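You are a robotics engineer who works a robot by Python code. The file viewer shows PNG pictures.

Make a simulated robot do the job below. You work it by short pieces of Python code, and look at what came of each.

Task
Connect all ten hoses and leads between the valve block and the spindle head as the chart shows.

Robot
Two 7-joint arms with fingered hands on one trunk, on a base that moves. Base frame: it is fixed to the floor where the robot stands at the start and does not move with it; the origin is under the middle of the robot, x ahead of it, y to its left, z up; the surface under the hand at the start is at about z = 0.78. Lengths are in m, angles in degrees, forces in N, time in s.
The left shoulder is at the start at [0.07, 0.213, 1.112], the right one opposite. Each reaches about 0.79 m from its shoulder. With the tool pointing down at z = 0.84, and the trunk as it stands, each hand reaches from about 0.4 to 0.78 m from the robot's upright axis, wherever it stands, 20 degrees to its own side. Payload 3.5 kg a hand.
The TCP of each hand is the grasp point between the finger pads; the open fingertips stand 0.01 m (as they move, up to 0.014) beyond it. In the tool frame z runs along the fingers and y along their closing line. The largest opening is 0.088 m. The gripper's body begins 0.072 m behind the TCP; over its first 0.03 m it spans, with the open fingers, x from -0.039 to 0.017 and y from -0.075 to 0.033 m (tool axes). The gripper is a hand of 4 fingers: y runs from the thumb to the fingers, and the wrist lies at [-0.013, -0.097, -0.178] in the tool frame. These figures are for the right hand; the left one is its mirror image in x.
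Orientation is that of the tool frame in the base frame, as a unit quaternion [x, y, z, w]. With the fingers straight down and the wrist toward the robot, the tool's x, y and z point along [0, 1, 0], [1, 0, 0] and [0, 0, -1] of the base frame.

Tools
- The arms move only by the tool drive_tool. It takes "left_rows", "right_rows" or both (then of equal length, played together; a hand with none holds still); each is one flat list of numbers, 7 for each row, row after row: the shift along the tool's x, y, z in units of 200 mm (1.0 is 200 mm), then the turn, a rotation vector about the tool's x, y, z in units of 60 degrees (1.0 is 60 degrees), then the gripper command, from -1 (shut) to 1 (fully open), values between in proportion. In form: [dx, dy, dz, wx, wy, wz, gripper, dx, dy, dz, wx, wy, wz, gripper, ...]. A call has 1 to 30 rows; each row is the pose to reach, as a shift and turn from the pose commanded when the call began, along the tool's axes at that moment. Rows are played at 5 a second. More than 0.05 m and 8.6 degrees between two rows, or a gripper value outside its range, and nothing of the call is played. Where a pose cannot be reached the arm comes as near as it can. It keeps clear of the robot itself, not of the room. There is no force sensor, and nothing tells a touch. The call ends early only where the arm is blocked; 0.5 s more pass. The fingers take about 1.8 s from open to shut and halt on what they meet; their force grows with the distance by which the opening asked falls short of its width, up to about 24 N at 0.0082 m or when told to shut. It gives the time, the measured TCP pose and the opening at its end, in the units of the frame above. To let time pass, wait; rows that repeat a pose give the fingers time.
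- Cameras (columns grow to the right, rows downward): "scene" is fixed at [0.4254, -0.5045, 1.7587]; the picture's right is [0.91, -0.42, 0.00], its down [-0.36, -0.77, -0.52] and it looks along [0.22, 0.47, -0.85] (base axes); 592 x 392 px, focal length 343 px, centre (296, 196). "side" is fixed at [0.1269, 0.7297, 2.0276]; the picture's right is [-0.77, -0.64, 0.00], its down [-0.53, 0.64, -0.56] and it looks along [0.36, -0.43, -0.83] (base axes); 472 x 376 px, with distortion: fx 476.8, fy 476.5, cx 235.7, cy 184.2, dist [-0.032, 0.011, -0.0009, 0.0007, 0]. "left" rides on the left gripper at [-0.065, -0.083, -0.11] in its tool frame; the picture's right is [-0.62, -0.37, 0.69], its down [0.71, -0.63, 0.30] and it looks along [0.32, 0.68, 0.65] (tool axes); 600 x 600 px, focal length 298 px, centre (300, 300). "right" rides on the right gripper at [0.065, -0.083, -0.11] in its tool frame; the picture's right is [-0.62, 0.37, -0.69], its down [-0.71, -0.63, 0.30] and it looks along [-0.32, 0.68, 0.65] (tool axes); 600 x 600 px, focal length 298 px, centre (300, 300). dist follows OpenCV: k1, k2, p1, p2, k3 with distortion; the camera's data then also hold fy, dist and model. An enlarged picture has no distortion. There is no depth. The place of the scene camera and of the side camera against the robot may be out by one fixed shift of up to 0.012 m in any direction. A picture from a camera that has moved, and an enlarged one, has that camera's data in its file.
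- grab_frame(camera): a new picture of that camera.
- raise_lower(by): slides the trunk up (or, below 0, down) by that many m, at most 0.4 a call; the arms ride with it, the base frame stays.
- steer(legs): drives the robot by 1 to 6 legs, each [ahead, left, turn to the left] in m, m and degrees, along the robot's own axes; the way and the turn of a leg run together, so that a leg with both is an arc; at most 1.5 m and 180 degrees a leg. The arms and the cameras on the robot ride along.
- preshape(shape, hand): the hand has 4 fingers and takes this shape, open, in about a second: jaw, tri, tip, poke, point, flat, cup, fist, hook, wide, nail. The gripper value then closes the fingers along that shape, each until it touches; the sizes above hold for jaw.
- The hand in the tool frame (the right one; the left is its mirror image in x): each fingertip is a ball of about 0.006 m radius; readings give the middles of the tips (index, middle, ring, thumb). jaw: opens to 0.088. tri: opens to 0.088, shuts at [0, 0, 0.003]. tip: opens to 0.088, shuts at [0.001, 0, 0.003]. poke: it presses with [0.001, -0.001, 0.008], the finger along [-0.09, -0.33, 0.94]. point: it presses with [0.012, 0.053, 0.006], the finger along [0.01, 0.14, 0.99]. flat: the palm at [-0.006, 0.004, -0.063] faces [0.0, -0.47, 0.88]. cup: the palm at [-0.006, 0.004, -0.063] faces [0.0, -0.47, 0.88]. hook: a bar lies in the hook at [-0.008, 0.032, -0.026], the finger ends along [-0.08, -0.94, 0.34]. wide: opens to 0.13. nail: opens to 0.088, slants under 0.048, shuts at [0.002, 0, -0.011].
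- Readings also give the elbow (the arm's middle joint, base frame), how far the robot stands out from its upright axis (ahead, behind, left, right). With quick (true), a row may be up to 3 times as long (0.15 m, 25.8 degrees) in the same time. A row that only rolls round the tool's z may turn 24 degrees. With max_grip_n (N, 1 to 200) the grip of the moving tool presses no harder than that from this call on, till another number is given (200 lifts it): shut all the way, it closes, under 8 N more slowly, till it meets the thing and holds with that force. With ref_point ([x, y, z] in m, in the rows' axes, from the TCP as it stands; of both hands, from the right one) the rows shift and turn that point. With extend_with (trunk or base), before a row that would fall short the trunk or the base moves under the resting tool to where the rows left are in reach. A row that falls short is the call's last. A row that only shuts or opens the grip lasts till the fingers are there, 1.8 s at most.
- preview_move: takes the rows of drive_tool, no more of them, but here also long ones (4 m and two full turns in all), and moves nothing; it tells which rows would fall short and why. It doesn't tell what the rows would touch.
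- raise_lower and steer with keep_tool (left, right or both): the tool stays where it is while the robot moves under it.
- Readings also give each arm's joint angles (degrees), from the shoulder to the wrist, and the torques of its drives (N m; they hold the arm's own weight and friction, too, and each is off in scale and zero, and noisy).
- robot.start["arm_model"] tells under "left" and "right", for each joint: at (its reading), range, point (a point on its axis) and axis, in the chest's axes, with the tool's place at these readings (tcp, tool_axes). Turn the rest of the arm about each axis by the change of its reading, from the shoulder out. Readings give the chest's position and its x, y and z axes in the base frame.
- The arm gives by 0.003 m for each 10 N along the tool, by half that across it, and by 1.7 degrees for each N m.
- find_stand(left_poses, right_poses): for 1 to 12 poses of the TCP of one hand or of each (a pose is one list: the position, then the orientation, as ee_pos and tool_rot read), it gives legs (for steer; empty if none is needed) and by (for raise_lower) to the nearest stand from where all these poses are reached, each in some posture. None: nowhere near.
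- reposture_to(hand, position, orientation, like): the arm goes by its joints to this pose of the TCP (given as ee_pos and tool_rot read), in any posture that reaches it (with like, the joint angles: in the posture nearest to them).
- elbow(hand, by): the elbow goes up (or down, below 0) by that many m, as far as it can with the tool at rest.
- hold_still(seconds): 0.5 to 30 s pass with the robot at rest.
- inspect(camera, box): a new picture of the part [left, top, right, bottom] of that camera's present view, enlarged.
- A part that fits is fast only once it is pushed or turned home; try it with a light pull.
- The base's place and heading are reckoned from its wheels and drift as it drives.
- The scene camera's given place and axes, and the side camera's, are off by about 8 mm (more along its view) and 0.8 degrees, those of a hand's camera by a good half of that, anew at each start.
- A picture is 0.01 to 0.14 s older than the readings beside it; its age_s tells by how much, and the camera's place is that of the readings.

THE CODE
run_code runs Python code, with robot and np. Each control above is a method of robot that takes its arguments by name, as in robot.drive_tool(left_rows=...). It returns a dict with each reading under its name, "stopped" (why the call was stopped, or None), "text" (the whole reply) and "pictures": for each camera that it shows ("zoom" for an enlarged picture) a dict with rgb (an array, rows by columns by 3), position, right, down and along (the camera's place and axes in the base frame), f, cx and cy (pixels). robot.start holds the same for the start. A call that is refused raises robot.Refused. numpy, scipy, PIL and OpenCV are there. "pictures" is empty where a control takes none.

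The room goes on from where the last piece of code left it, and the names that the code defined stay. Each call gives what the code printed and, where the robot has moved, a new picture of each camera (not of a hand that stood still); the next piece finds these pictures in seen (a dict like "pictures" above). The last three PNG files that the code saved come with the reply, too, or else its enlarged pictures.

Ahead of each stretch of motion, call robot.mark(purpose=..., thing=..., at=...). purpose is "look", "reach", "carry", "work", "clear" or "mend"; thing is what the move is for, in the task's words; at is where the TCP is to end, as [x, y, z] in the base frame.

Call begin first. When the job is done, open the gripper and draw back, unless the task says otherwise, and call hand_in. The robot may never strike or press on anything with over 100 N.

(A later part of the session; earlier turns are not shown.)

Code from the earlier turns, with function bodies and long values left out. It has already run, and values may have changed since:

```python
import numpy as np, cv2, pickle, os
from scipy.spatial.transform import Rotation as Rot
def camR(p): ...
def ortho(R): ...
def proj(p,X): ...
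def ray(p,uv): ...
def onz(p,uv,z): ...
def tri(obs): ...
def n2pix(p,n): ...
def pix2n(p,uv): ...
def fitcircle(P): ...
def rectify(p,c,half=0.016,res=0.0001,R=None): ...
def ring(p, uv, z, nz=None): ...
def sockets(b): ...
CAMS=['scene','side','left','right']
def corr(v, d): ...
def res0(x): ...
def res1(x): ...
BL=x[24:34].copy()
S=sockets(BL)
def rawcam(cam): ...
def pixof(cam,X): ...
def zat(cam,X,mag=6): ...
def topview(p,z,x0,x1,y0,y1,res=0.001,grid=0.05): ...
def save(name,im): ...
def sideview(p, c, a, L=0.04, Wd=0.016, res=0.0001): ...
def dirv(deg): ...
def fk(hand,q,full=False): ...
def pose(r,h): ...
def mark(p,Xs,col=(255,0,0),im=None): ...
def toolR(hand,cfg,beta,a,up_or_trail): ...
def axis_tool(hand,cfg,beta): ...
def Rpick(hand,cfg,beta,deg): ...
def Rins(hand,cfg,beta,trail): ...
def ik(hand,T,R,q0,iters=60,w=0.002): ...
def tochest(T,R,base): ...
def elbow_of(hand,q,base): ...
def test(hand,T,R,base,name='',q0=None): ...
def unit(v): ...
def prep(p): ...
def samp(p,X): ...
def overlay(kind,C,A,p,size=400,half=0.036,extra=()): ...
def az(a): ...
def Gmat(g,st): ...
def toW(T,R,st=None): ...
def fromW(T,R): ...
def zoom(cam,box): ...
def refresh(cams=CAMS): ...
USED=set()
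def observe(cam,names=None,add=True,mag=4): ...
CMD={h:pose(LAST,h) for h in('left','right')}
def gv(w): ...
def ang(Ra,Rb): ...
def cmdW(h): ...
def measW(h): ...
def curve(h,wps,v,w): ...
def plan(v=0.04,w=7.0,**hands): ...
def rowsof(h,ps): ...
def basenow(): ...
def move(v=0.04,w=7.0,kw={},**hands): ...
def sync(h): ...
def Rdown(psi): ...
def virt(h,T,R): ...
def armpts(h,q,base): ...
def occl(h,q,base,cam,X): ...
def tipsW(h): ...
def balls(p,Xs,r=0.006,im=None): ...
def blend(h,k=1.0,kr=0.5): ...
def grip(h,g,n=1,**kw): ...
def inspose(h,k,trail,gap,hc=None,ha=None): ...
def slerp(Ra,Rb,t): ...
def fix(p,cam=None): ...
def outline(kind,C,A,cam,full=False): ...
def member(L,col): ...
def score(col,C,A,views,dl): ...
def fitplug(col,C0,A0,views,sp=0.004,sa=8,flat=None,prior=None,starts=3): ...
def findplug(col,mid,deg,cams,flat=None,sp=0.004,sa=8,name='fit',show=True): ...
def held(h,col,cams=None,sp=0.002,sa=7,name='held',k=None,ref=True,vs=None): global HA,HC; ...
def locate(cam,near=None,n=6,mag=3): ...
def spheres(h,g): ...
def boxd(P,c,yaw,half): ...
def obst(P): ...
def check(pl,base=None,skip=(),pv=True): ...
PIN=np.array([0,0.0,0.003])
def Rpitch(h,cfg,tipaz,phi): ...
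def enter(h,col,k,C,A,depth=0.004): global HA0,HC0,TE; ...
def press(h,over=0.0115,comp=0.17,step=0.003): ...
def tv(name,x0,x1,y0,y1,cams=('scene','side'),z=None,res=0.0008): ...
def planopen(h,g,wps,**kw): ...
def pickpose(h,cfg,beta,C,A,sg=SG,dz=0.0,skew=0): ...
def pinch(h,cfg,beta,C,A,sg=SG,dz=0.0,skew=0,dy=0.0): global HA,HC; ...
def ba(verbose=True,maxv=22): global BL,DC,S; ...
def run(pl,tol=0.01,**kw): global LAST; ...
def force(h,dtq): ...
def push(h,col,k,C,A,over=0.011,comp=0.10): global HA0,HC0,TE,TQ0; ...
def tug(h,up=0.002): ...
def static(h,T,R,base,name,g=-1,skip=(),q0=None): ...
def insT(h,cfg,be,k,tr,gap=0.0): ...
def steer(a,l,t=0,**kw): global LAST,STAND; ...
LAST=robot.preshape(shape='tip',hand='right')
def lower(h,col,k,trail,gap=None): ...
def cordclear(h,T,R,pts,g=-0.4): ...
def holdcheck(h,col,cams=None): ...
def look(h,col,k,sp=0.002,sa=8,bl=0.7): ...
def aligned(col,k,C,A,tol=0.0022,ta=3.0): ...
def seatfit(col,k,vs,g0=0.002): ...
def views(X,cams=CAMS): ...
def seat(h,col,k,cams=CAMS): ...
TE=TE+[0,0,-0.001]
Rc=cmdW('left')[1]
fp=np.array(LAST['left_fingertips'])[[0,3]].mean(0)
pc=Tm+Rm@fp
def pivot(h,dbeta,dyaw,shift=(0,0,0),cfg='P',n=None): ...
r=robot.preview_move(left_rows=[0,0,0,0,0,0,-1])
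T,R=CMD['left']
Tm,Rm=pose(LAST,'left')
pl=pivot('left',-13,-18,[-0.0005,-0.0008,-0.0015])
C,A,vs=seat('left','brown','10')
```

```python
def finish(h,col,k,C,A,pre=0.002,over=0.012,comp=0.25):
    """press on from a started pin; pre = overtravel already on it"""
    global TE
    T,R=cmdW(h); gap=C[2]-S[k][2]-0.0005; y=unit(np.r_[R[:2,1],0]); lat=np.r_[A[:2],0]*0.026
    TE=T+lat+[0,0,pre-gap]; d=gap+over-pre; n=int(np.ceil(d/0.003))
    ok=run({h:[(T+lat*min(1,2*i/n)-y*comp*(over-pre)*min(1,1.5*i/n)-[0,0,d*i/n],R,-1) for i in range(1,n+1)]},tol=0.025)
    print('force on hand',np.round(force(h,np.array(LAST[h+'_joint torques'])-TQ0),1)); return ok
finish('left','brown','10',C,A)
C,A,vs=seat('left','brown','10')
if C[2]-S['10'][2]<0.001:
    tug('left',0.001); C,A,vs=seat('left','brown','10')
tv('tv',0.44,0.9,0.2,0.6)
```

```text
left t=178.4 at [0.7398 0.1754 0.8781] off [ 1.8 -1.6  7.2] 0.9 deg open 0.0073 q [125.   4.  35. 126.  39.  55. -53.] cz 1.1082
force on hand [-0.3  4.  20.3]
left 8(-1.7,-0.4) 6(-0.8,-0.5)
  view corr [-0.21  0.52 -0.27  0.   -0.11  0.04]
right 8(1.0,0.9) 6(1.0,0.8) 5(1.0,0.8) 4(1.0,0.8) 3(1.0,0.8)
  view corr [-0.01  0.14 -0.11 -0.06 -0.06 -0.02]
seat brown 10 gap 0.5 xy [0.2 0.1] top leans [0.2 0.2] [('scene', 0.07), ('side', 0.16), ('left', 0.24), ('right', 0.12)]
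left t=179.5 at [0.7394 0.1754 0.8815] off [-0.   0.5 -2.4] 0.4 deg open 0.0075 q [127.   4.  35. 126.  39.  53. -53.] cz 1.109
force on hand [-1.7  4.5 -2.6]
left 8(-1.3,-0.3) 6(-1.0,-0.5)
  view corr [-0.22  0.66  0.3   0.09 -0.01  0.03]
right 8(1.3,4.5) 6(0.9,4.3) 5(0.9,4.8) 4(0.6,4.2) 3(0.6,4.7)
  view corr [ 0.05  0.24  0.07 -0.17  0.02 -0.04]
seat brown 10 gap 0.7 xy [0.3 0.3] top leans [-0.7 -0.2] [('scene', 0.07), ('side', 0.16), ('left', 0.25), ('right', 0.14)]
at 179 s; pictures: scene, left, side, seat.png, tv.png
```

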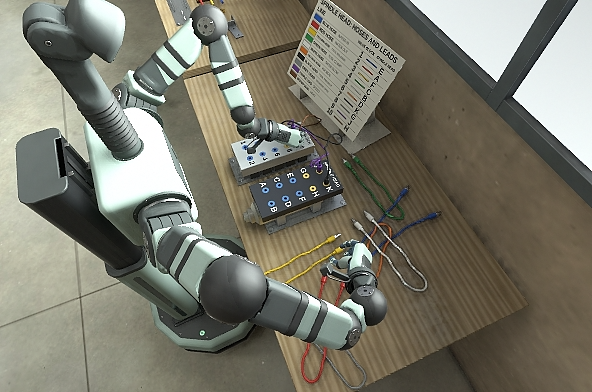

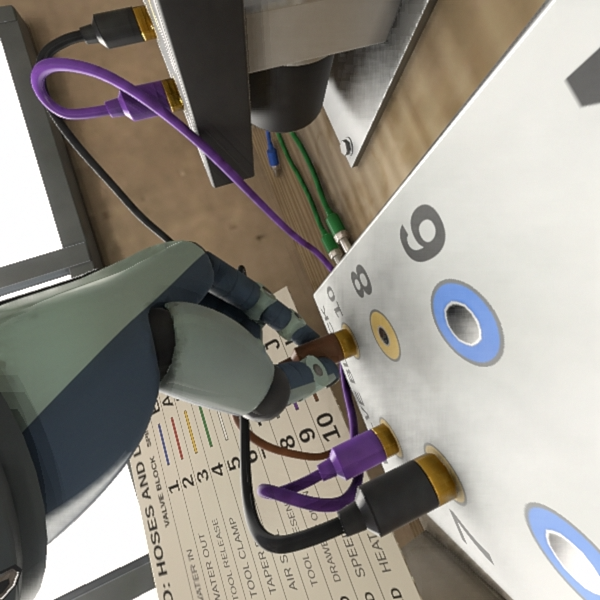

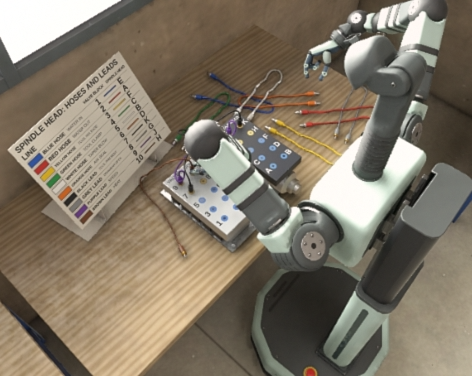

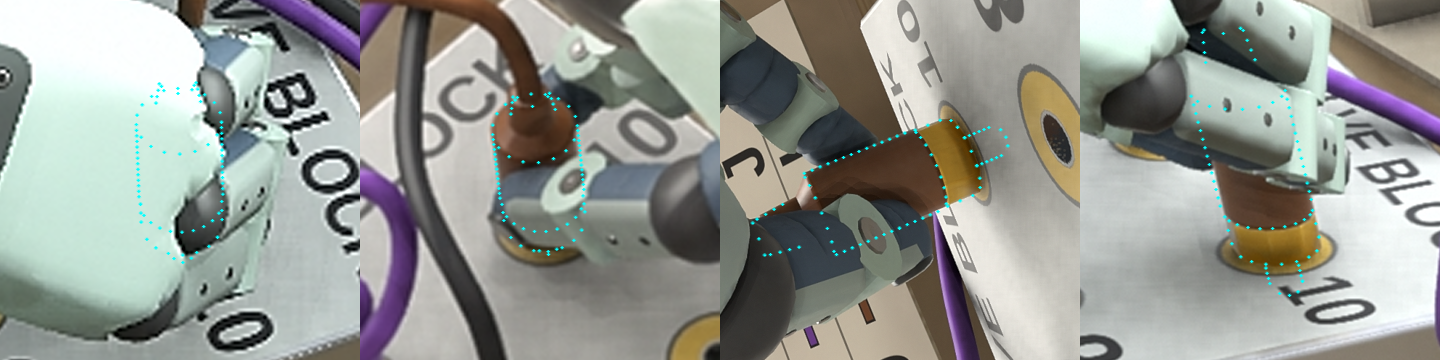

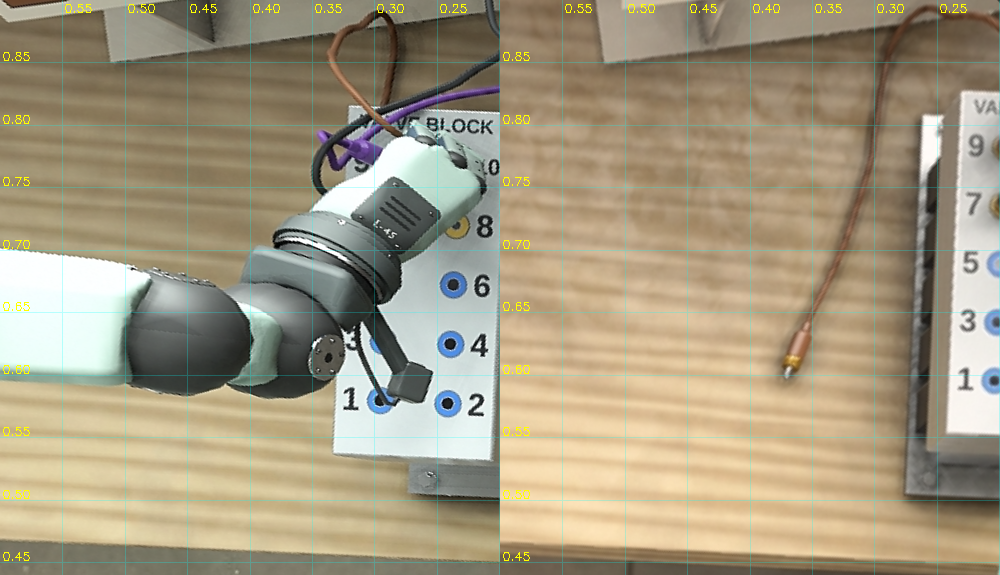

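```python
USED.add('10')
br1=findplug('brown',[0.622,0.361],158,['side'],flat=0.7877,name='br1',sp=0.003,sa=5)
M=br1[0]-0.019*br1[1]; d0=az(br1[1]); b=basenow()
for be,sk in((90,0),(80,0),(80,10),(70,10),(65,15),(60,20)):
    R_=Rpick('left','P',be,d0+sk); static('left',M-R_@PIN,R_,b,'L P %d sk%d'%(be,sk),g=-0.4,q0=[120,50,0,100,0,-60,-120])
for be,sk in((80,0),(70,0),(70,-10)):
    R_=Rpick('right','P',be,d0+sk); static('right',M-R_@PIN,R_,[0.19,0.2,0,1.11],'R P %d sk%d'%(be,sk),g=-0.4)
```

```text
br1 shoulder [0.606  0.3678 0.7877] dir 158.4 slope 0.0 [('side', 0.26)]
L P 90 sk0             [ 124   36   -1   99   -9  -48 -133] e 0.000 m 39 {}
L P 80 sk0             [ 119   32    3   93   -5  -56 -127] e 0.000 m 45 {}
L P 80 sk10            [ 121   37    4   95   -3  -52 -121] e 0.000 m 49 {}
L P 70 sk10            [ 115   34    8   87    0  -62 -115] e 0.000 m 53 {}
L P 65 sk15            [ 113   35   10   84    1  -65 -110] e 0.000 m 50 {}
L P 60 sk20            [ 110   36   13   80    2  -68 -104] e 0.000 m 47 {'table': (19, 'rdip')}
R P 80 sk0             [ 97  -3  58  83  20  -5 -63] e 0.000 m 20 {'valve': (21, 'flange')}
R P 70 sk0             [ 95  -2  55  77  14 -17 -59] e 0.000 m 21 {'valve': (10, 'flange'), 'p7': (19, 'wrist')}
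R P 70 sk-10           [ 95   0  56  83  15  -6 -51] e 0.000 m 23 {'valve': (9, 'flange')}
at 179 s; pictures: br1.png
```

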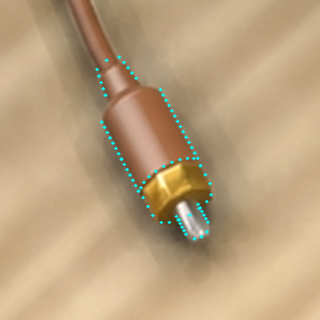

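```python
for be,sk in((48,0),(48,8),(52,5)):
    R_=Rpick('left','P',be,d0+sk); static('left',M-R_@PIN,R_,b,'L P %d sk%d'%(be,sk),g=-0.4,q0=[120,50,0,100,0,-60,-120])
Tp,Rp=pickpose('left','P',48,*br1,sg=0.0195,skew=6); T,R=cmdW('left'); go=gv(0.027)
wps=[(T-0.028*R[:,2]+[0,0,0.006],R,go,0.02),(T-0.06*R[:,2]+[-0.02,0,0.06],R),([0.63,0.29,1.0],slerp(R,Rp,0.7)),(Tp+[0,0,0.12],Rp,gv(0.03)),(Tp+[0,0,0.035],Rp)]
check(planopen('left',go,wps+[(Tp,Rp)]))
for tr in(190,200,210): static('left',*insT('left','P',56,'H',tr),b,'H %d'%tr)
for tr in(155,165): static('left',*insT('left','P',56,'H',tr),b,'H %d'%tr)
```

```text
L P 48 sk0             [ 100   20    8   64    0  -88 -109] e 0.000 m 27 {'table': (12, 'rdip')}
L P 48 sk8             [ 100   25   12   65    1  -86 -104] e 0.000 m 29 {'table': (12, 'rdip')}
L P 52 sk5             [ 103   24   10   69    0  -83 -108] e 0.000 m 32 {'table': (14, 'rdip')}
left 24 rows; margin (5, 4) err 0.0000 end q [  99.   23.   15.   63.   18.  -88. -120.] {'table': (1.8, 'itip', 23), 'valve': (18.2, 'itip', 0), 'p9': (28.4, 'ttip', 0), 'p10': (1.7, 'ttip', 0), 'p7': (30.8, 'tip', 0)}
every row is in reach
H 190                  [110  -4  69 117  56  55 -73] e 0.000 m 19 {'spindle': (6, 'cam')}
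H 200                  [120 -20  63 111  69  46 -43] e 0.000 m 3 {'spindle': (6, 'cam')}
H 210                  [116 -22  67 103  83  40 -33] e 0.026 m 0 {'spindle': (6, 'cam')}
H 155                  [ 120    8   37  118  -20   23 -135] e 0.000 m 26 {}
H 165                  [ 119    7   43  120   -9   36 -125] e 0.000 m 24 {}
at 179 s; pictures: scene, side
```

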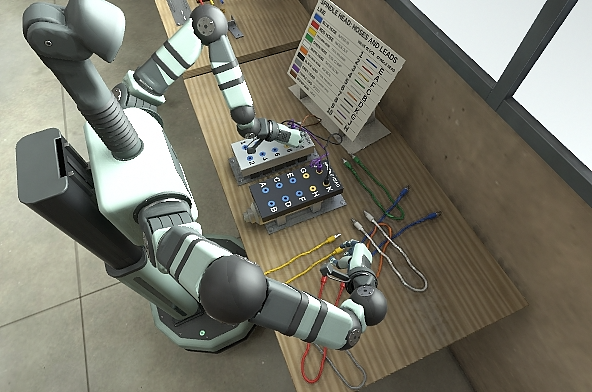

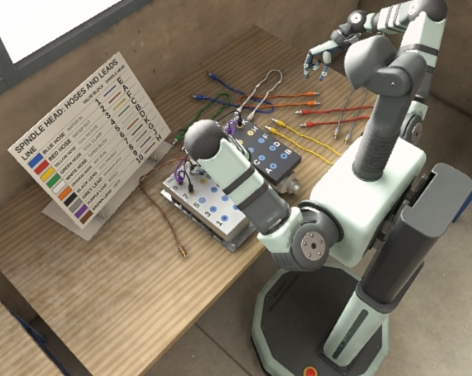

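```python
robot.mark(purpose='clear',thing='brown lead plug in valve block 10',at=[float(x) for x in wps[1][0]])
grip('left',go)
robot.mark(purpose='reach',thing='second brown lead plug',at=[float(x) for x in Tp])
move(left=wps)
refresh(); blend('left'); locate('left',S['1'])
br1=findplug('brown',br1[0]-0.016*br1[1],br1[1],['scene','side','left'],name='br1',sp=0.002,sa=4,flat=0.7878)
save('z',zoom('right',[60,80,260,280])['rgb'])
```

```text
left t=181.1 at [0.7401 0.1753 0.883 ] off [ 0.7  0.4 -0.9] 0.3 deg open 0.0262 q [127.   4.  35. 126.  40.  53. -53.] cz 1.1093
left t=186.4 at [0.6264 0.3598 0.8257] off [ 0.3 -0.2  0.8] 0.3 deg open 0.0278 q [ 106.   23.   15.   68.   29.  -89. -127.] cz 1.107
left 1(-0.9,-0.1) 3(-1.0,-0.2) 2(-0.8,-0.1) 4(-0.9,-0.2) 5(-1.1,-0.3) 6(-1.0,-0.3)
  view corr [-0.76  0.76 -0.85  0.02  0.06 -0.01]
br1 shoulder [0.6055 0.3681 0.7878] dir 158.8 slope 0.0 [('scene', 0.15), ('side', 0.21), ('left', 0.23)]
at 186 s; pictures: scene, left, side, br1.png, z.png
```

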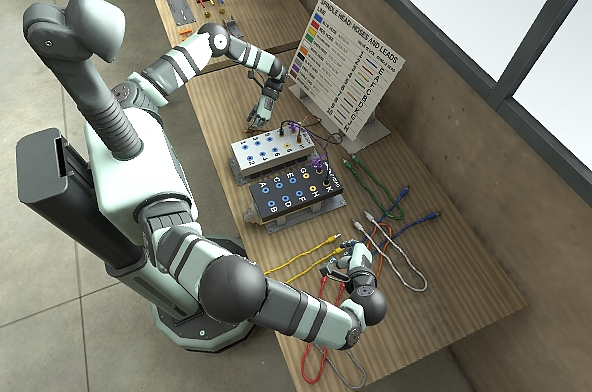

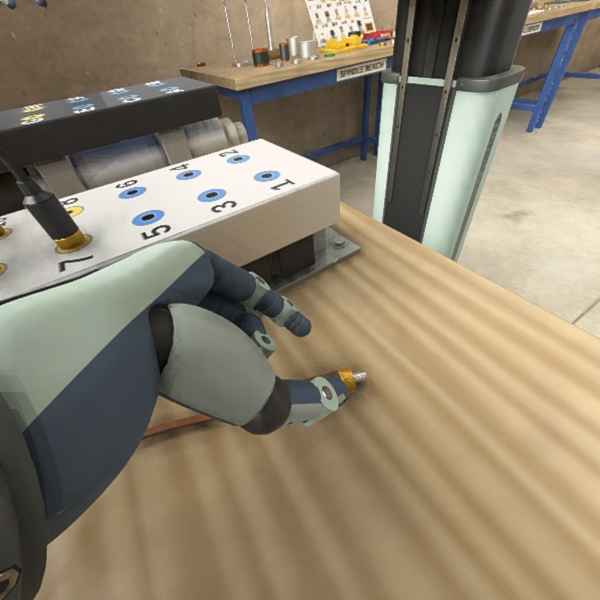

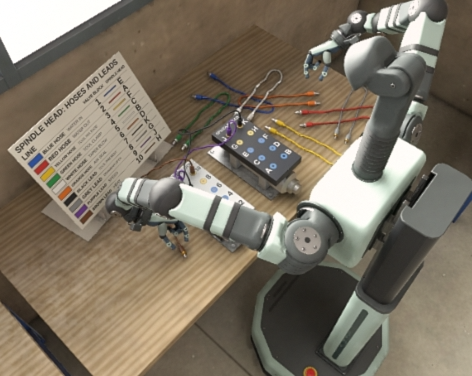

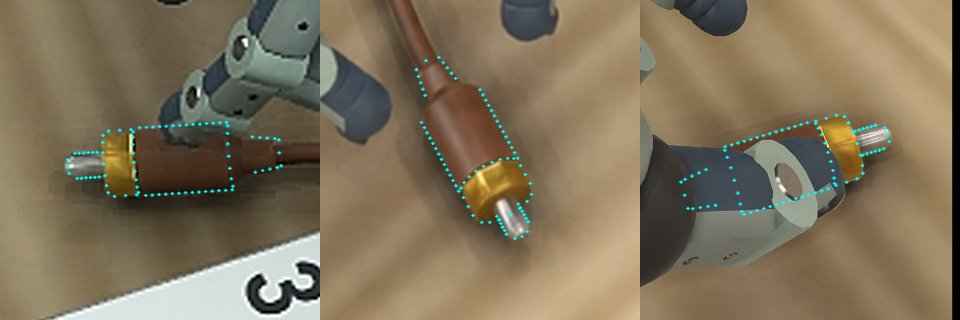

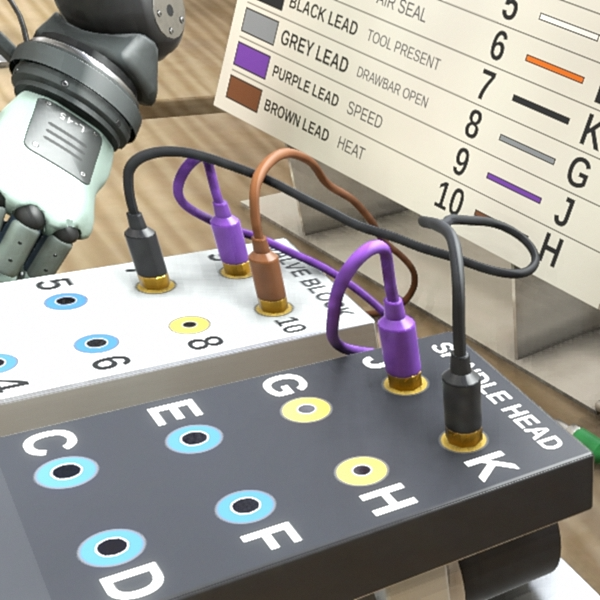

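```python
Tp,Rp=pinch('left','P',48,*br1,sg=0.0195,dz=-0.0010,skew=5)
HA=axis_tool('left','P',53); HC=np.array([-0.001,-0.0015,0.003])+0.0195*HA
Ti,Ri=inspose('left','H',163,0.032)
robot.mark(purpose='carry',thing='second brown lead plug to spindle head H',at=[float(x) for x in inspose('left','H',163,0)[0]])
wps=[(Tp+[0.002,0.002,0.035],Rp,None,0.02),([0.68,0.365,0.95],Rpitch('left','P',175,70)),([0.79,0.30,1.02],Rpitch('left','P',182,95)),([0.83,0.14,1.035],Rpitch('left','P',178,115)),([0.77,-0.025,1.035],Rpitch('left','P',168,130)),(Ti+[0.004,-0.008,0.05],Ri),(Ti,Ri)]
pl=plan(left=wps,v=0.035); check(pl); check(plan(left=wps+[inspose('left','H',163,-0.003)]),pv=False)
if LAST['left_opening']>0.007:
    run(pl); C,A,vs=look('left','brown','H',sa=10)
```

```text
left t=187.7 at [0.6268 0.3607 0.7892] off [1.2 0.2 0.2] 0.2 deg open 0.0282 q [  98.   21.   16.   61.   30.  -88. -131.] cz 1.1088
left t=188.4 at [0.6257 0.3593 0.7913] off [ 0.1 -1.2  2.3] 0.3 deg open 0.0182 q [  98.   21.   16.   61.   30.  -89. -131.] cz 1.1088
[[-0.0004  0.0146  0.0044]
 [-0.001  -0.0168  0.001 ]]
left 25 rows; margin (24, 23) err 0.0000 end q [ 119.   14.   55.  120.    5.   27. -122.] {'table': (6.3, 'itip', 0), 'pK': (34.6, 'ttip', 24)}
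every row is in reach
left 24 rows; margin (24, 21) err 0.0000 end q [ 113.   13.   53.  118.    1.   30. -128.] {'table': (5.8, 'itip', 0), 'spindle': (11.1, 'itip', 23), 'pK': (29.2, 'ttip', 22)}
left t=194.0 at [ 0.6855 -0.0323  0.9479] off [ 0.5 -0.7 -2.2] 0.3 deg open 0.0048 q [ 118.   16.   58.  120.    7.   27. -123.] cz 1.1072
left H(1.0,-0.3) F(1.0,-0.3) G(1.1,-0.4) E(0.9,-0.4)
  view corr [-0.05 -0.46 -0.8   0.07 -0.05 -0.08]
right H(1.1,-0.4) F(1.2,-0.5) G(1.2,-0.5) E(1.1,-0.5) D(1.2,-0.5) C(1.2,-0.5)
  view corr [-0.36  0.07 -0.26 -0.04 -0.12  0.01]
held [-0.0184  0.0018  0.0168] [-0.7693  0.1898  0.61  ] beta 51.6 pinch at s=-21.1 off [-1.2 -0.3 -1.4] [('scene', 0.16), ('side', 0.03), ('left', 0.29), ('right', 0.3)]
  tip - socket [-0.1 -5.8 19.2] shoulder - socket [ 0.2 -4.1 28. ] tilt [ -2.  -10.8]
  fingertips beyond the axis by -1.8 mm [-0.0011  0.0072  0.0037 -0.0056 -0.0122  0.0015]
at 194 s; pictures: scene, left, side, held.png
```

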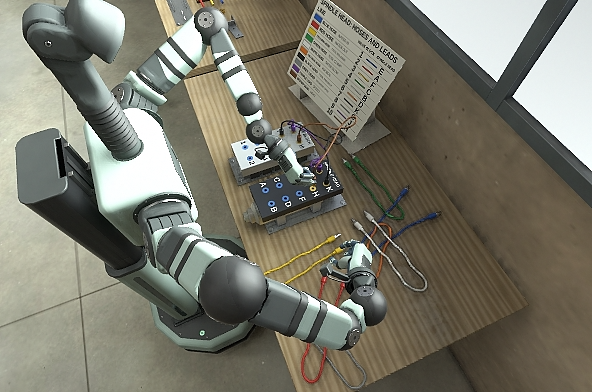

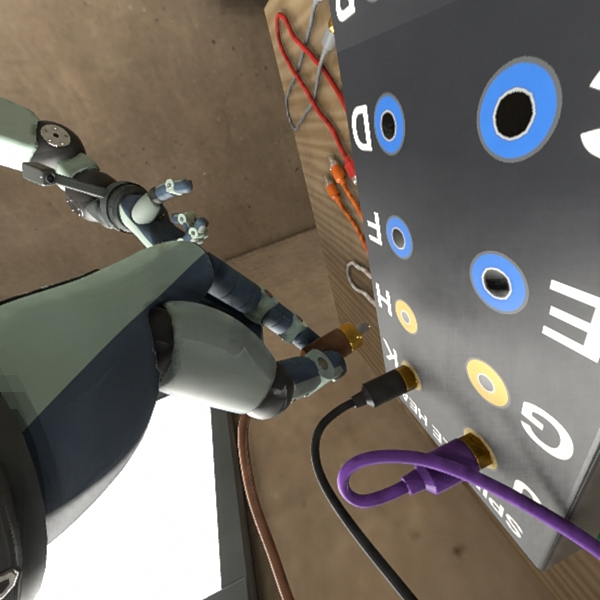

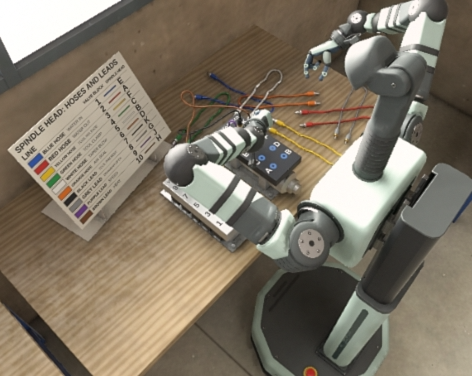

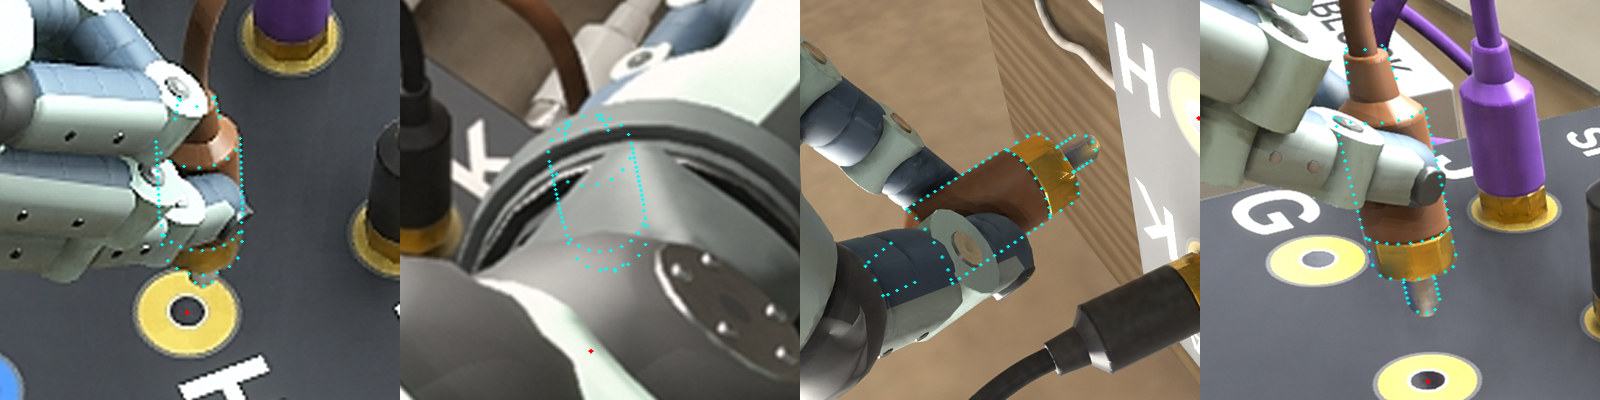

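```python
robot.mark(purpose='work',thing='push brown lead plug into H',at=[float(x) for x in inspose('left','H',163,0)[0]])
HC0,HA0=HC.copy(),HA.copy(); TQ0=np.array(LAST['left_joint torques'])
T,R=cmdW('left'); Ti,Ri=inspose('left','H',163,0.0)
ps=[]
for f,gp in((0.35,0.023),(0.75,0.017),(1,0.0125),(1,0.0105),(1,0.0085),(1,0.006),(1,0.0035),(1,0.001)):
    R_=slerp(R,Ri,f); Cw=np.r_[(C+(S['H']-C)*f)[:2],S['H'][2]+gp]; ps.append((Cw-R_@HC,R_,-1))
run({'left':ps},tol=0.02,max_grip_n=12); print(force('left',np.array(LAST['left_joint torques'])-TQ0),LAST['left_fingertips'])
C,A,vs=seat('left','brown','H')
```

```text
left t=196.5 at [ 0.6845 -0.0312  0.925 ] off [0.2 1.4 3.2] 0.4 deg open 0.0068 q [ 119.   12.   56.  117.   11.   19. -130.] cz 1.108
[0.2732 0.4657 4.1193] [[-0.0011, 0.0072, 0.0037], [0.0063, -0.0012, -0.0489], [0.0209, -0.0042, -0.0552], [0.0009, -0.0132, 0.0017]]
left H(1.0,-2.2) F(0.0,-2.2) G(0.9,-1.1) E(-0.1,-1.2)
  view corr [ 1.28  0.23  0.87  0.11 -0.05  0.03]
right H(1.1,-0.5) F(1.2,-0.4) D(1.2,-0.4) C(1.2,-0.5)
  view corr [-0.35  0.06 -0.21 -0.02 -0.12 -0.03]
seat brown H gap 7.5 xy [ 0.2 -0.5] top leans [ 1.4 -2.6] [('scene', 0.1), ('side', 0.04), ('left', 0.14), ('right', 0.19)]
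at 197 s; pictures: scene, left, side, seat.png
```

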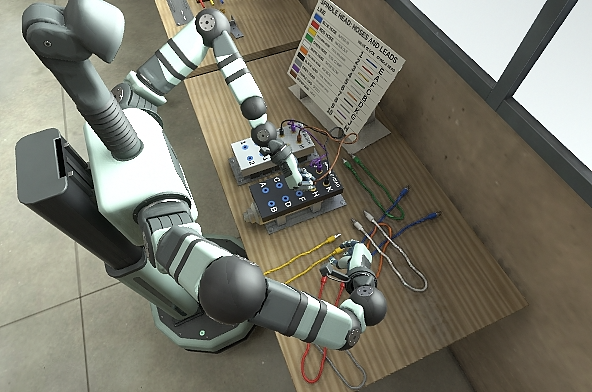

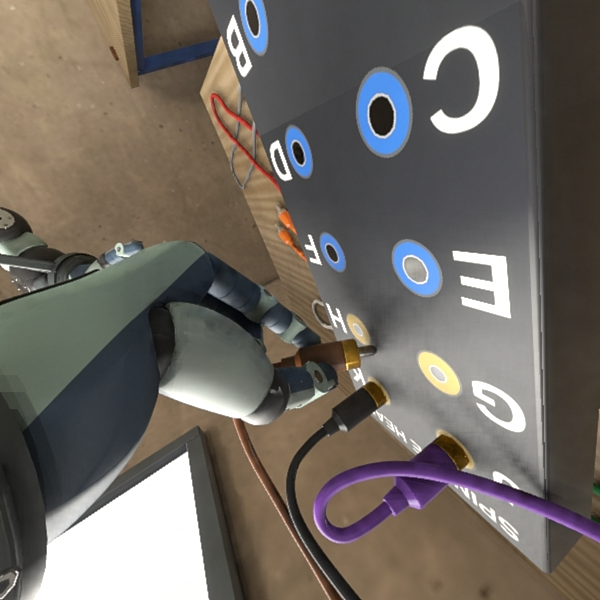

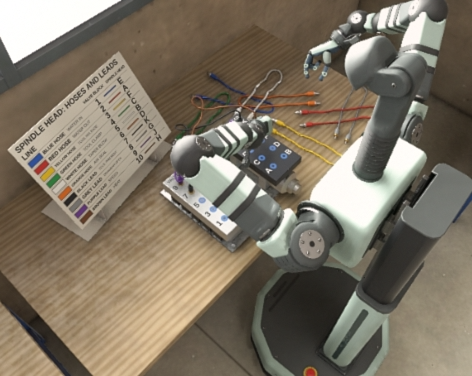

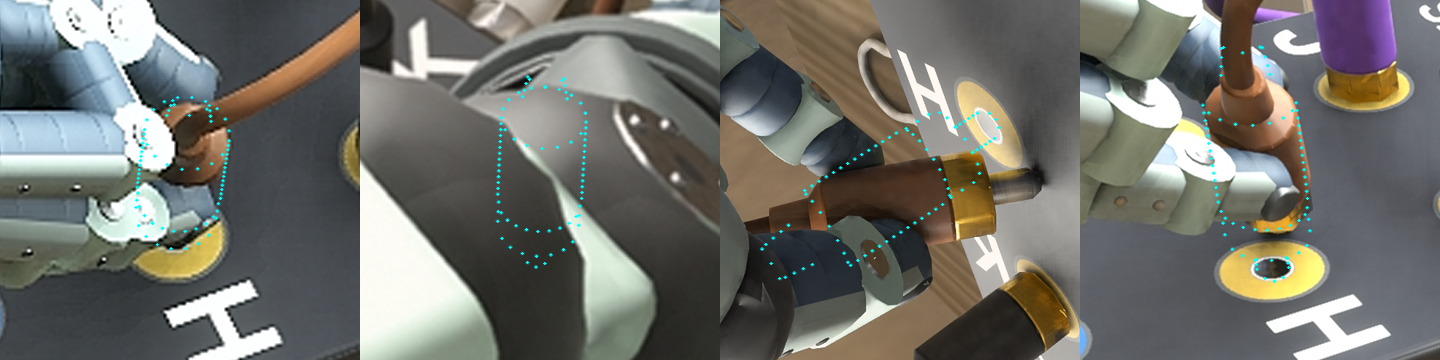

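```python
T,R=cmdW('left'); pl_=[p for p,w in vs]
tipw=onz(vs[2][0],proj(vs[2][0],S['H'])[0],BL[6])
Tm,Rm=measW('left'); pc=Tm+Rm@np.array(LAST['left_fingertips'])[[0,3]].mean(0)
A0=unit(S['H']+[0.002,0.014,0]-pc); C0=S['H']+[0.002,0.014,0.001]-0.009*A0
HC=(C0-T)@R; HA=A0@R
C,A,vs=held('left','brown',k='H',sp=0.003,sa=10,ref=False,cams=['scene','left','right'])
e=pc-C; print('pinch rel',(e-(e@A)*A)@R*1000,e@A)
save('big',np.hstack([overlay('lead',C,A,vs[i][0],600,0.03) for i in(1,2)]))
```

```text
held [-0.0127 -0.0093  0.0144] [-0.7546 -0.2692  0.5984] beta 51.6 pinch at s=-18.2 off [-1.2  1.4 -0.8] [('scene', 0.13), ('left', 0.3), ('right', 0.2)]
  tip - socket [ 7.5 11.7  0.9] shoulder - socket [5.7 8.1 9. ] tilt [11.1 23.1]
pinch rel [-0.8718 -1.1512 -1.6172] -0.02053022931127673
at 197 s; pictures: held.png, big.png
```

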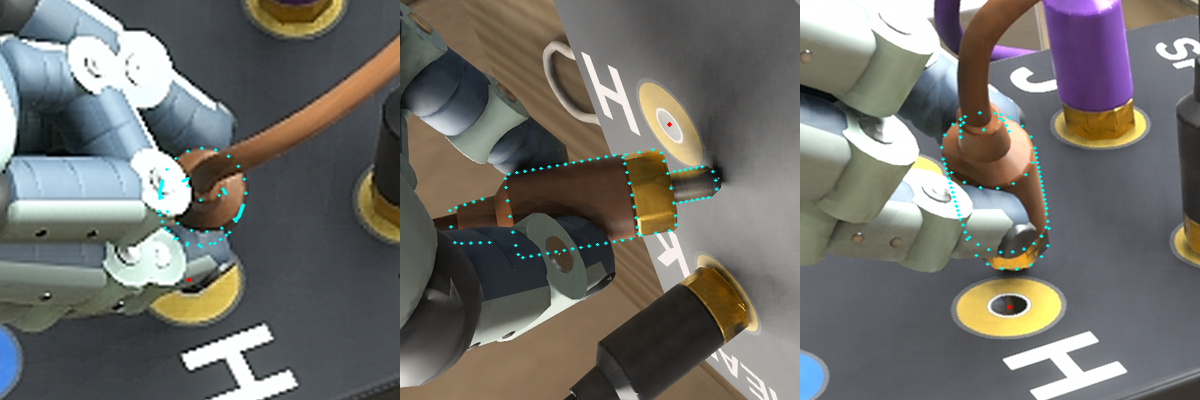

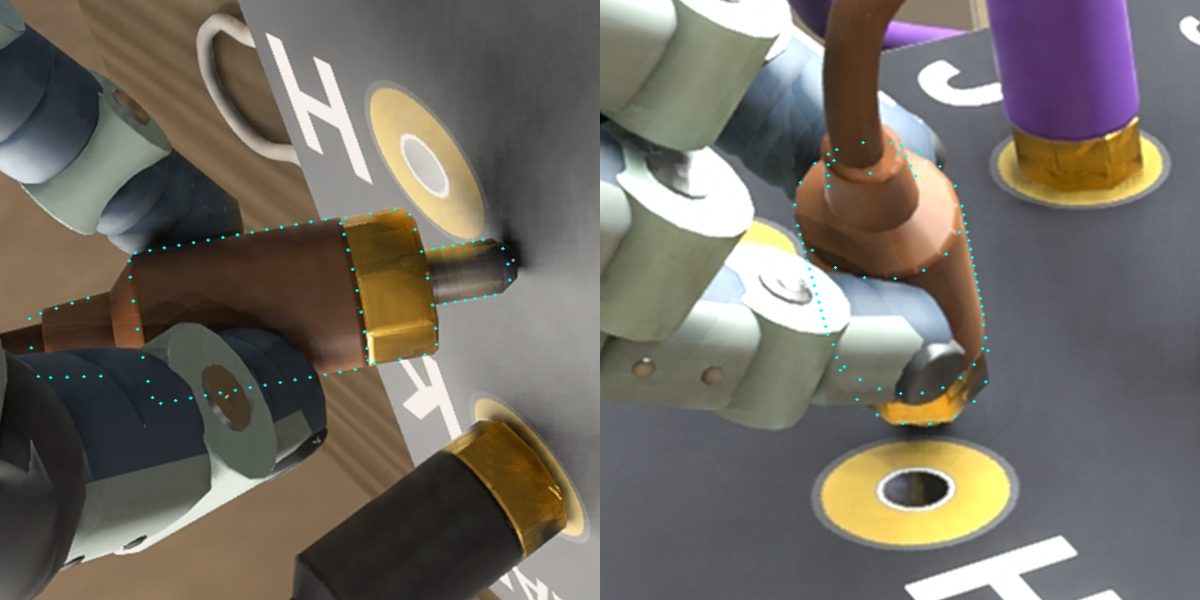

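```python
robot.mark(purpose='mend',thing='re-aim the brown lead plug at H',at=[float(x) for x in cmdW('left')[0]+[0,0,0.012]])
HA=unit([-0.785,-0.06,0.615]); HC=np.array([-0.0005,-0.0025,0.004])+0.0205*HA
Ti,Ri=inspose('left','H',163,0.0145); T,R=cmdW('left')
run({'left':[(T+[0,0,0.006],R,-1),((T+Ti)/2+[0,0,0.005],slerp(R,Ri,0.5),-1),(Ti,Ri,-1)]})
C,A,vs=look('left','brown','H',sp=0.002,sa=10,bl=0)
```

```text
Traceback (most recent call last):
  File "code98", line 4, in <module>
    run({'left':[(T+[0,0,0.006],R,-1),((T+Ti)/2+[0,0,0.005],slerp(R,Ri,0.5),-1),(Ti,Ri,-1)]})
    ~~~^^^^^^^^^^^^^^^^^^^^^^^^^^^^^^^^^^^^^^^^^^^^^^^^^^^^^^^^^^^^^^^^^^^^^^^^^^^^^^^^^^^^^^
  File "code59", line 5, in run
    LAST=robot.drive_tool(**{h+'_rows':rowsof(h,ps[i:i+m]) for h,ps in pl.items()},**kw); bad=LAST['stopped'] is not None
Refused: row 2 steps farther than a row can; nothing moved
at 197 s; pictures: scene, side
```

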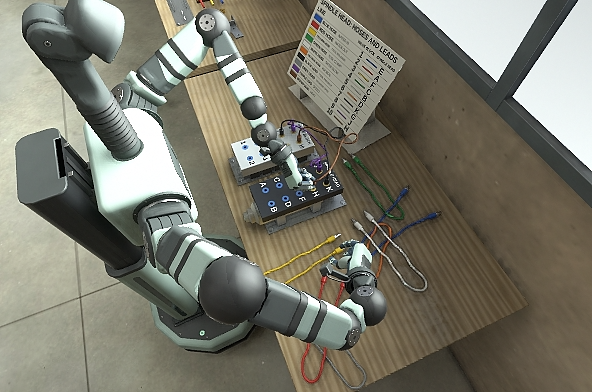

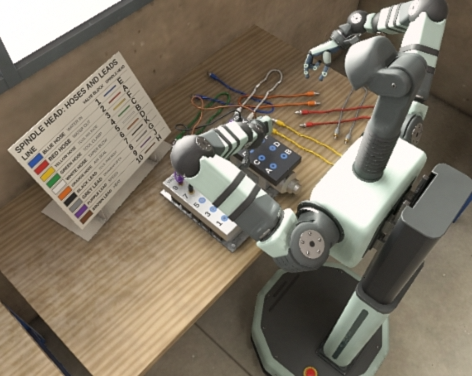

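```python
print(ang(R,Ri),Ti-T)
move(left=[(T+[0,0,0.008],R),(Ti,Ri)],v=0.012,w=6)
C,A,vs=look('left','brown','H',sp=0.002,sa=10,bl=0)
```

```text
18.235531196778094 [-0.0005  0.0003  0.0122]
left t=198.6 at [ 0.6858 -0.0319  0.9354] off [1.9 0.3 1.4] 0.1 deg open 0.0065 q [ 114.   16.   57.  121.    4.   31. -124.] cz 1.1076
left H(0.1,0.2) F(0.2,0.1) G(0.3,0.1) E(0.1,0.1)
  view corr [ 0.08  0.07  0.04  0.09 -0.06 -0.06]
right H(1.3,-0.3) F(1.2,-0.4) E(1.2,-0.4) D(1.3,-0.4) C(1.2,-0.4)
  view corr [-0.46  0.08 -0.17 -0.04 -0.12  0.01]
held [-0.0179  0.0003  0.017 ] [-0.7879  0.1299  0.602 ] beta 52.6 pinch at s=-20.6 off [-1.6  0.2 -2.1] [('scene', 0.14), ('side', 0.06), ('left', 0.3), ('right', 0.34)]
  tip - socket [-2.  -5.5  4.6] shoulder - socket [-1.5 -3.8 13.4] tilt [ -3.3 -10.3]
  fingertips beyond the axis by -2.7 mm [-0.0011  0.0077  0.0036 -0.0055 -0.012   0.0014]
at 199 s; pictures: scene, left, side, held.png
```

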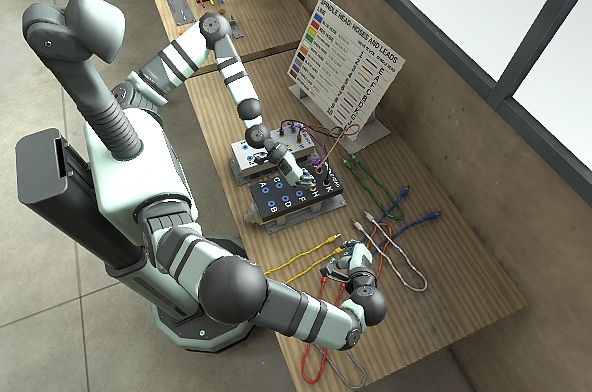

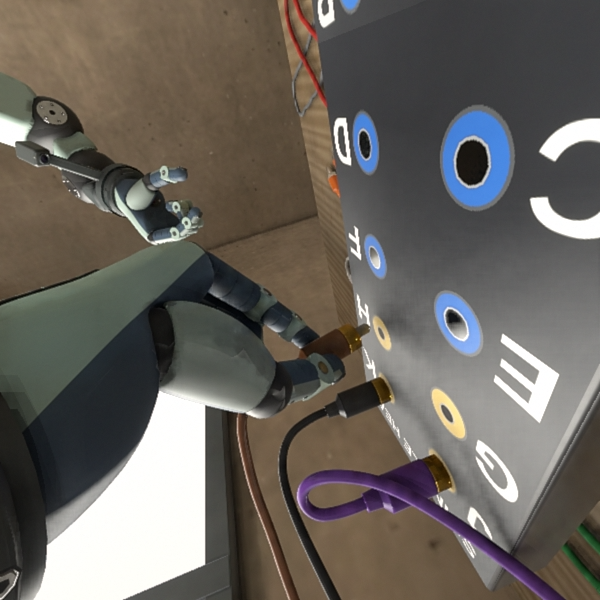

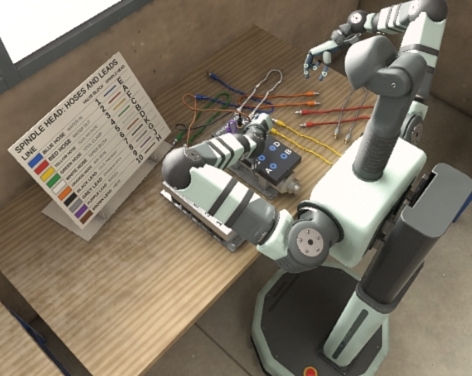

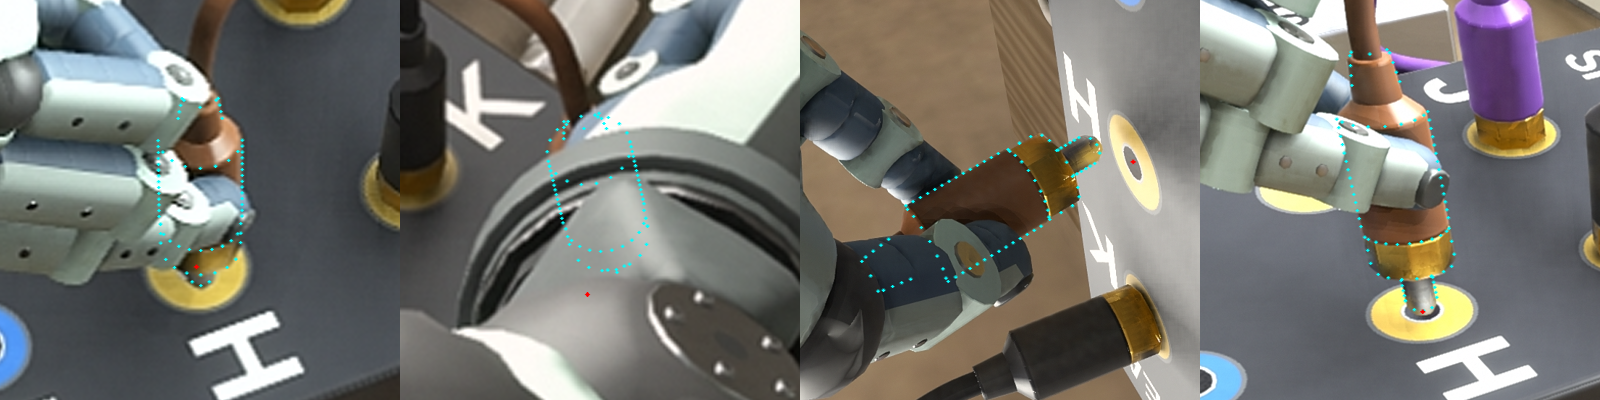

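```python
T,R=cmdW('left'); tip=C+0.009*A; d=S['H']-tip; T1=T+[d[0],d[1],0]; up=-d[2]; TQ0=np.array(LAST['left_joint torques'])
robot.mark(purpose='work',thing='push brown lead plug into H',at=[float(x) for x in T+S['H']-C])
lat=np.r_[A[:2],0]*0.029
ps=[(T+(T1-T)*0.6-[0,0,0.001],R,-1),(T1-[0,0,up-0.0018],R,-1),(T1-[0,0,up-0.0003],R,-1),(T1-[0,0,up+0.0015],R,-1),(T1+lat*0.25-[0,0,up+0.0035],R,-1),(T1+lat*0.55-[0,0,up+0.006],R,-1)]
run({'left':ps},tol=0.02); print(force('left',np.array(LAST['left_joint torques'])-TQ0),LAST['left_fingertips'])
C,A,vs=seat('left','brown','H')
```

```text
left t=200.4 at [ 0.6851 -0.0323  0.9258] off [ 0.2 -2.6  2.4] 0.2 deg open 0.0053 q [ 112.   16.   56.  120.    3.   32. -126.] cz 1.1083
[-0.6185 -2.549   3.6197] [[-0.0085, 0.0089, 0.0055], [0.0063, -0.0012, -0.0489], [0.0209, -0.0042, -0.0552], [0.0014, -0.009, 0.0007]]
left H(-0.9,-0.0) F(-0.7,-0.1) G(-1.1,-0.2) E(-0.9,-0.3)
  view corr [ 0.11  1.03 -0.37  0.13 -0.02  0.03]
right H(1.2,-0.5) F(1.2,-0.5) E(1.2,-0.6) D(1.3,-0.5) C(1.2,-0.5)
  view corr [-0.43  0.08 -0.23 -0.02 -0.12 -0.01]
seat brown H gap 6.5 xy [0.4 0.4] top leans [1.5 1.8] [('scene', 0.14), ('side', 0.07), ('left', 0.09), ('right', 0.21)]
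at 201 s; pictures: scene, left, side, seat.png
```

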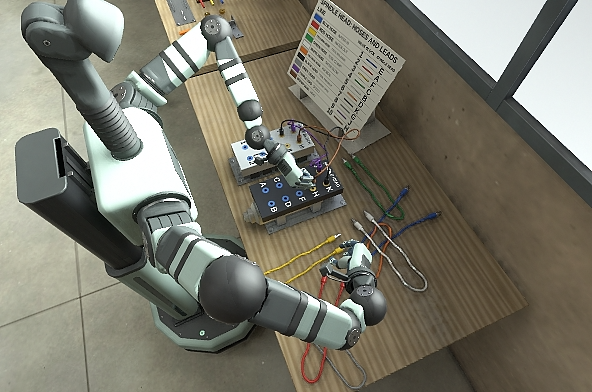

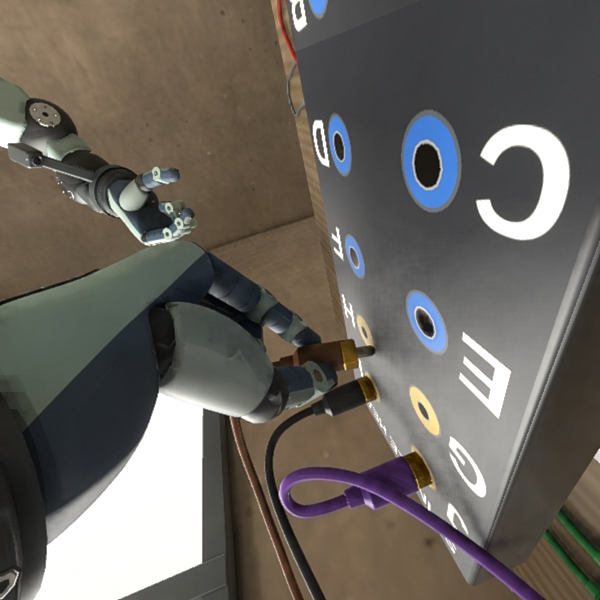

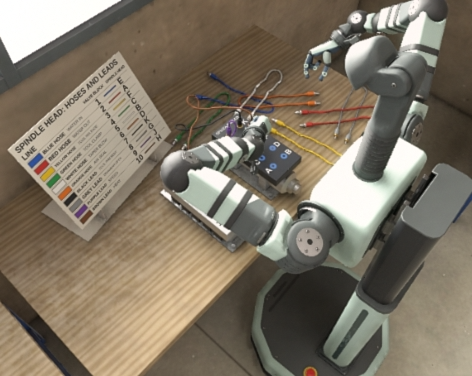

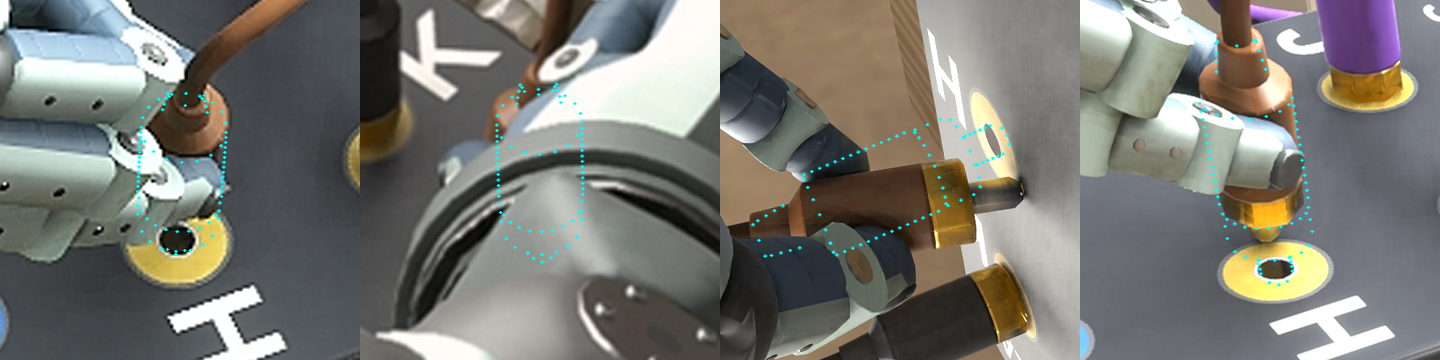

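```python
T,R=cmdW('left'); Rl=Rpick('left','P',50,-110); Ml=np.array([0.622,0.0,BL[6]+0.0078]); Tl=Ml-Rl@PIN
robot.mark(purpose='mend',thing='lay the brown lead plug down to grip it anew',at=[float(x) for x in Tl])
wps=[(T+[-0.003,0,0.03],R,None,0.015),([0.645,-0.012,0.975],slerp(R,Rl,0.5)),(Tl+[0,0,0.03],Rl),(Tl+[0,0,0.001],Rl,None,0.012)]
pl=plan(left=wps,v=0.03); check(pl); run(pl,max_grip_n=7)
print(LAST['left_fingertips'])
refresh(); blend('left',0.5); locate('left',Ml)
C,A=findplug('brown',Ml,-110,CAMS,sp=0.003,sa=12,name='lay')
save('z',zoom('scene',[250,110,370,215])['rgb'])
```

```text
left 23 rows; margin (16, 15) err 0.0000 end q [101.  31.  70. 126.  25.  26. -14.] {'spindle': (2.6, 'itip', 22), 'pK': (33.8, 'ttip', 0)}
every row is in reach
left t=206.6 at [0.6229 0.0027 0.9069] off [ 0.2  0.9 -0.2] 0.1 deg open 0.0068 q [103.  30.  67. 127.  23.  27. -13.] cz 1.1096
[[-0.0012, 0.0074, 0.0036], [0.0063, -0.0012, -0.0489], [0.0209, -0.0042, -0.0552], [0.0004, -0.0134, 0.0034]]
left C(0.4,-0.4) D(0.4,-0.5) F(0.5,-0.4) A(0.4,-0.5)
  view corr [-0.02  0.26 -0.41 -0.05  0.02  0.09]
lay shoulder [ 0.6104 -0.0169  0.9023] dir -117.7 slope -2.0 [('scene', 0.15), ('side', 0.12), ('left', 0.43), ('right', 0.27)]
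at 215 s; pictures: scene, left, side, lay.png, z.png
```

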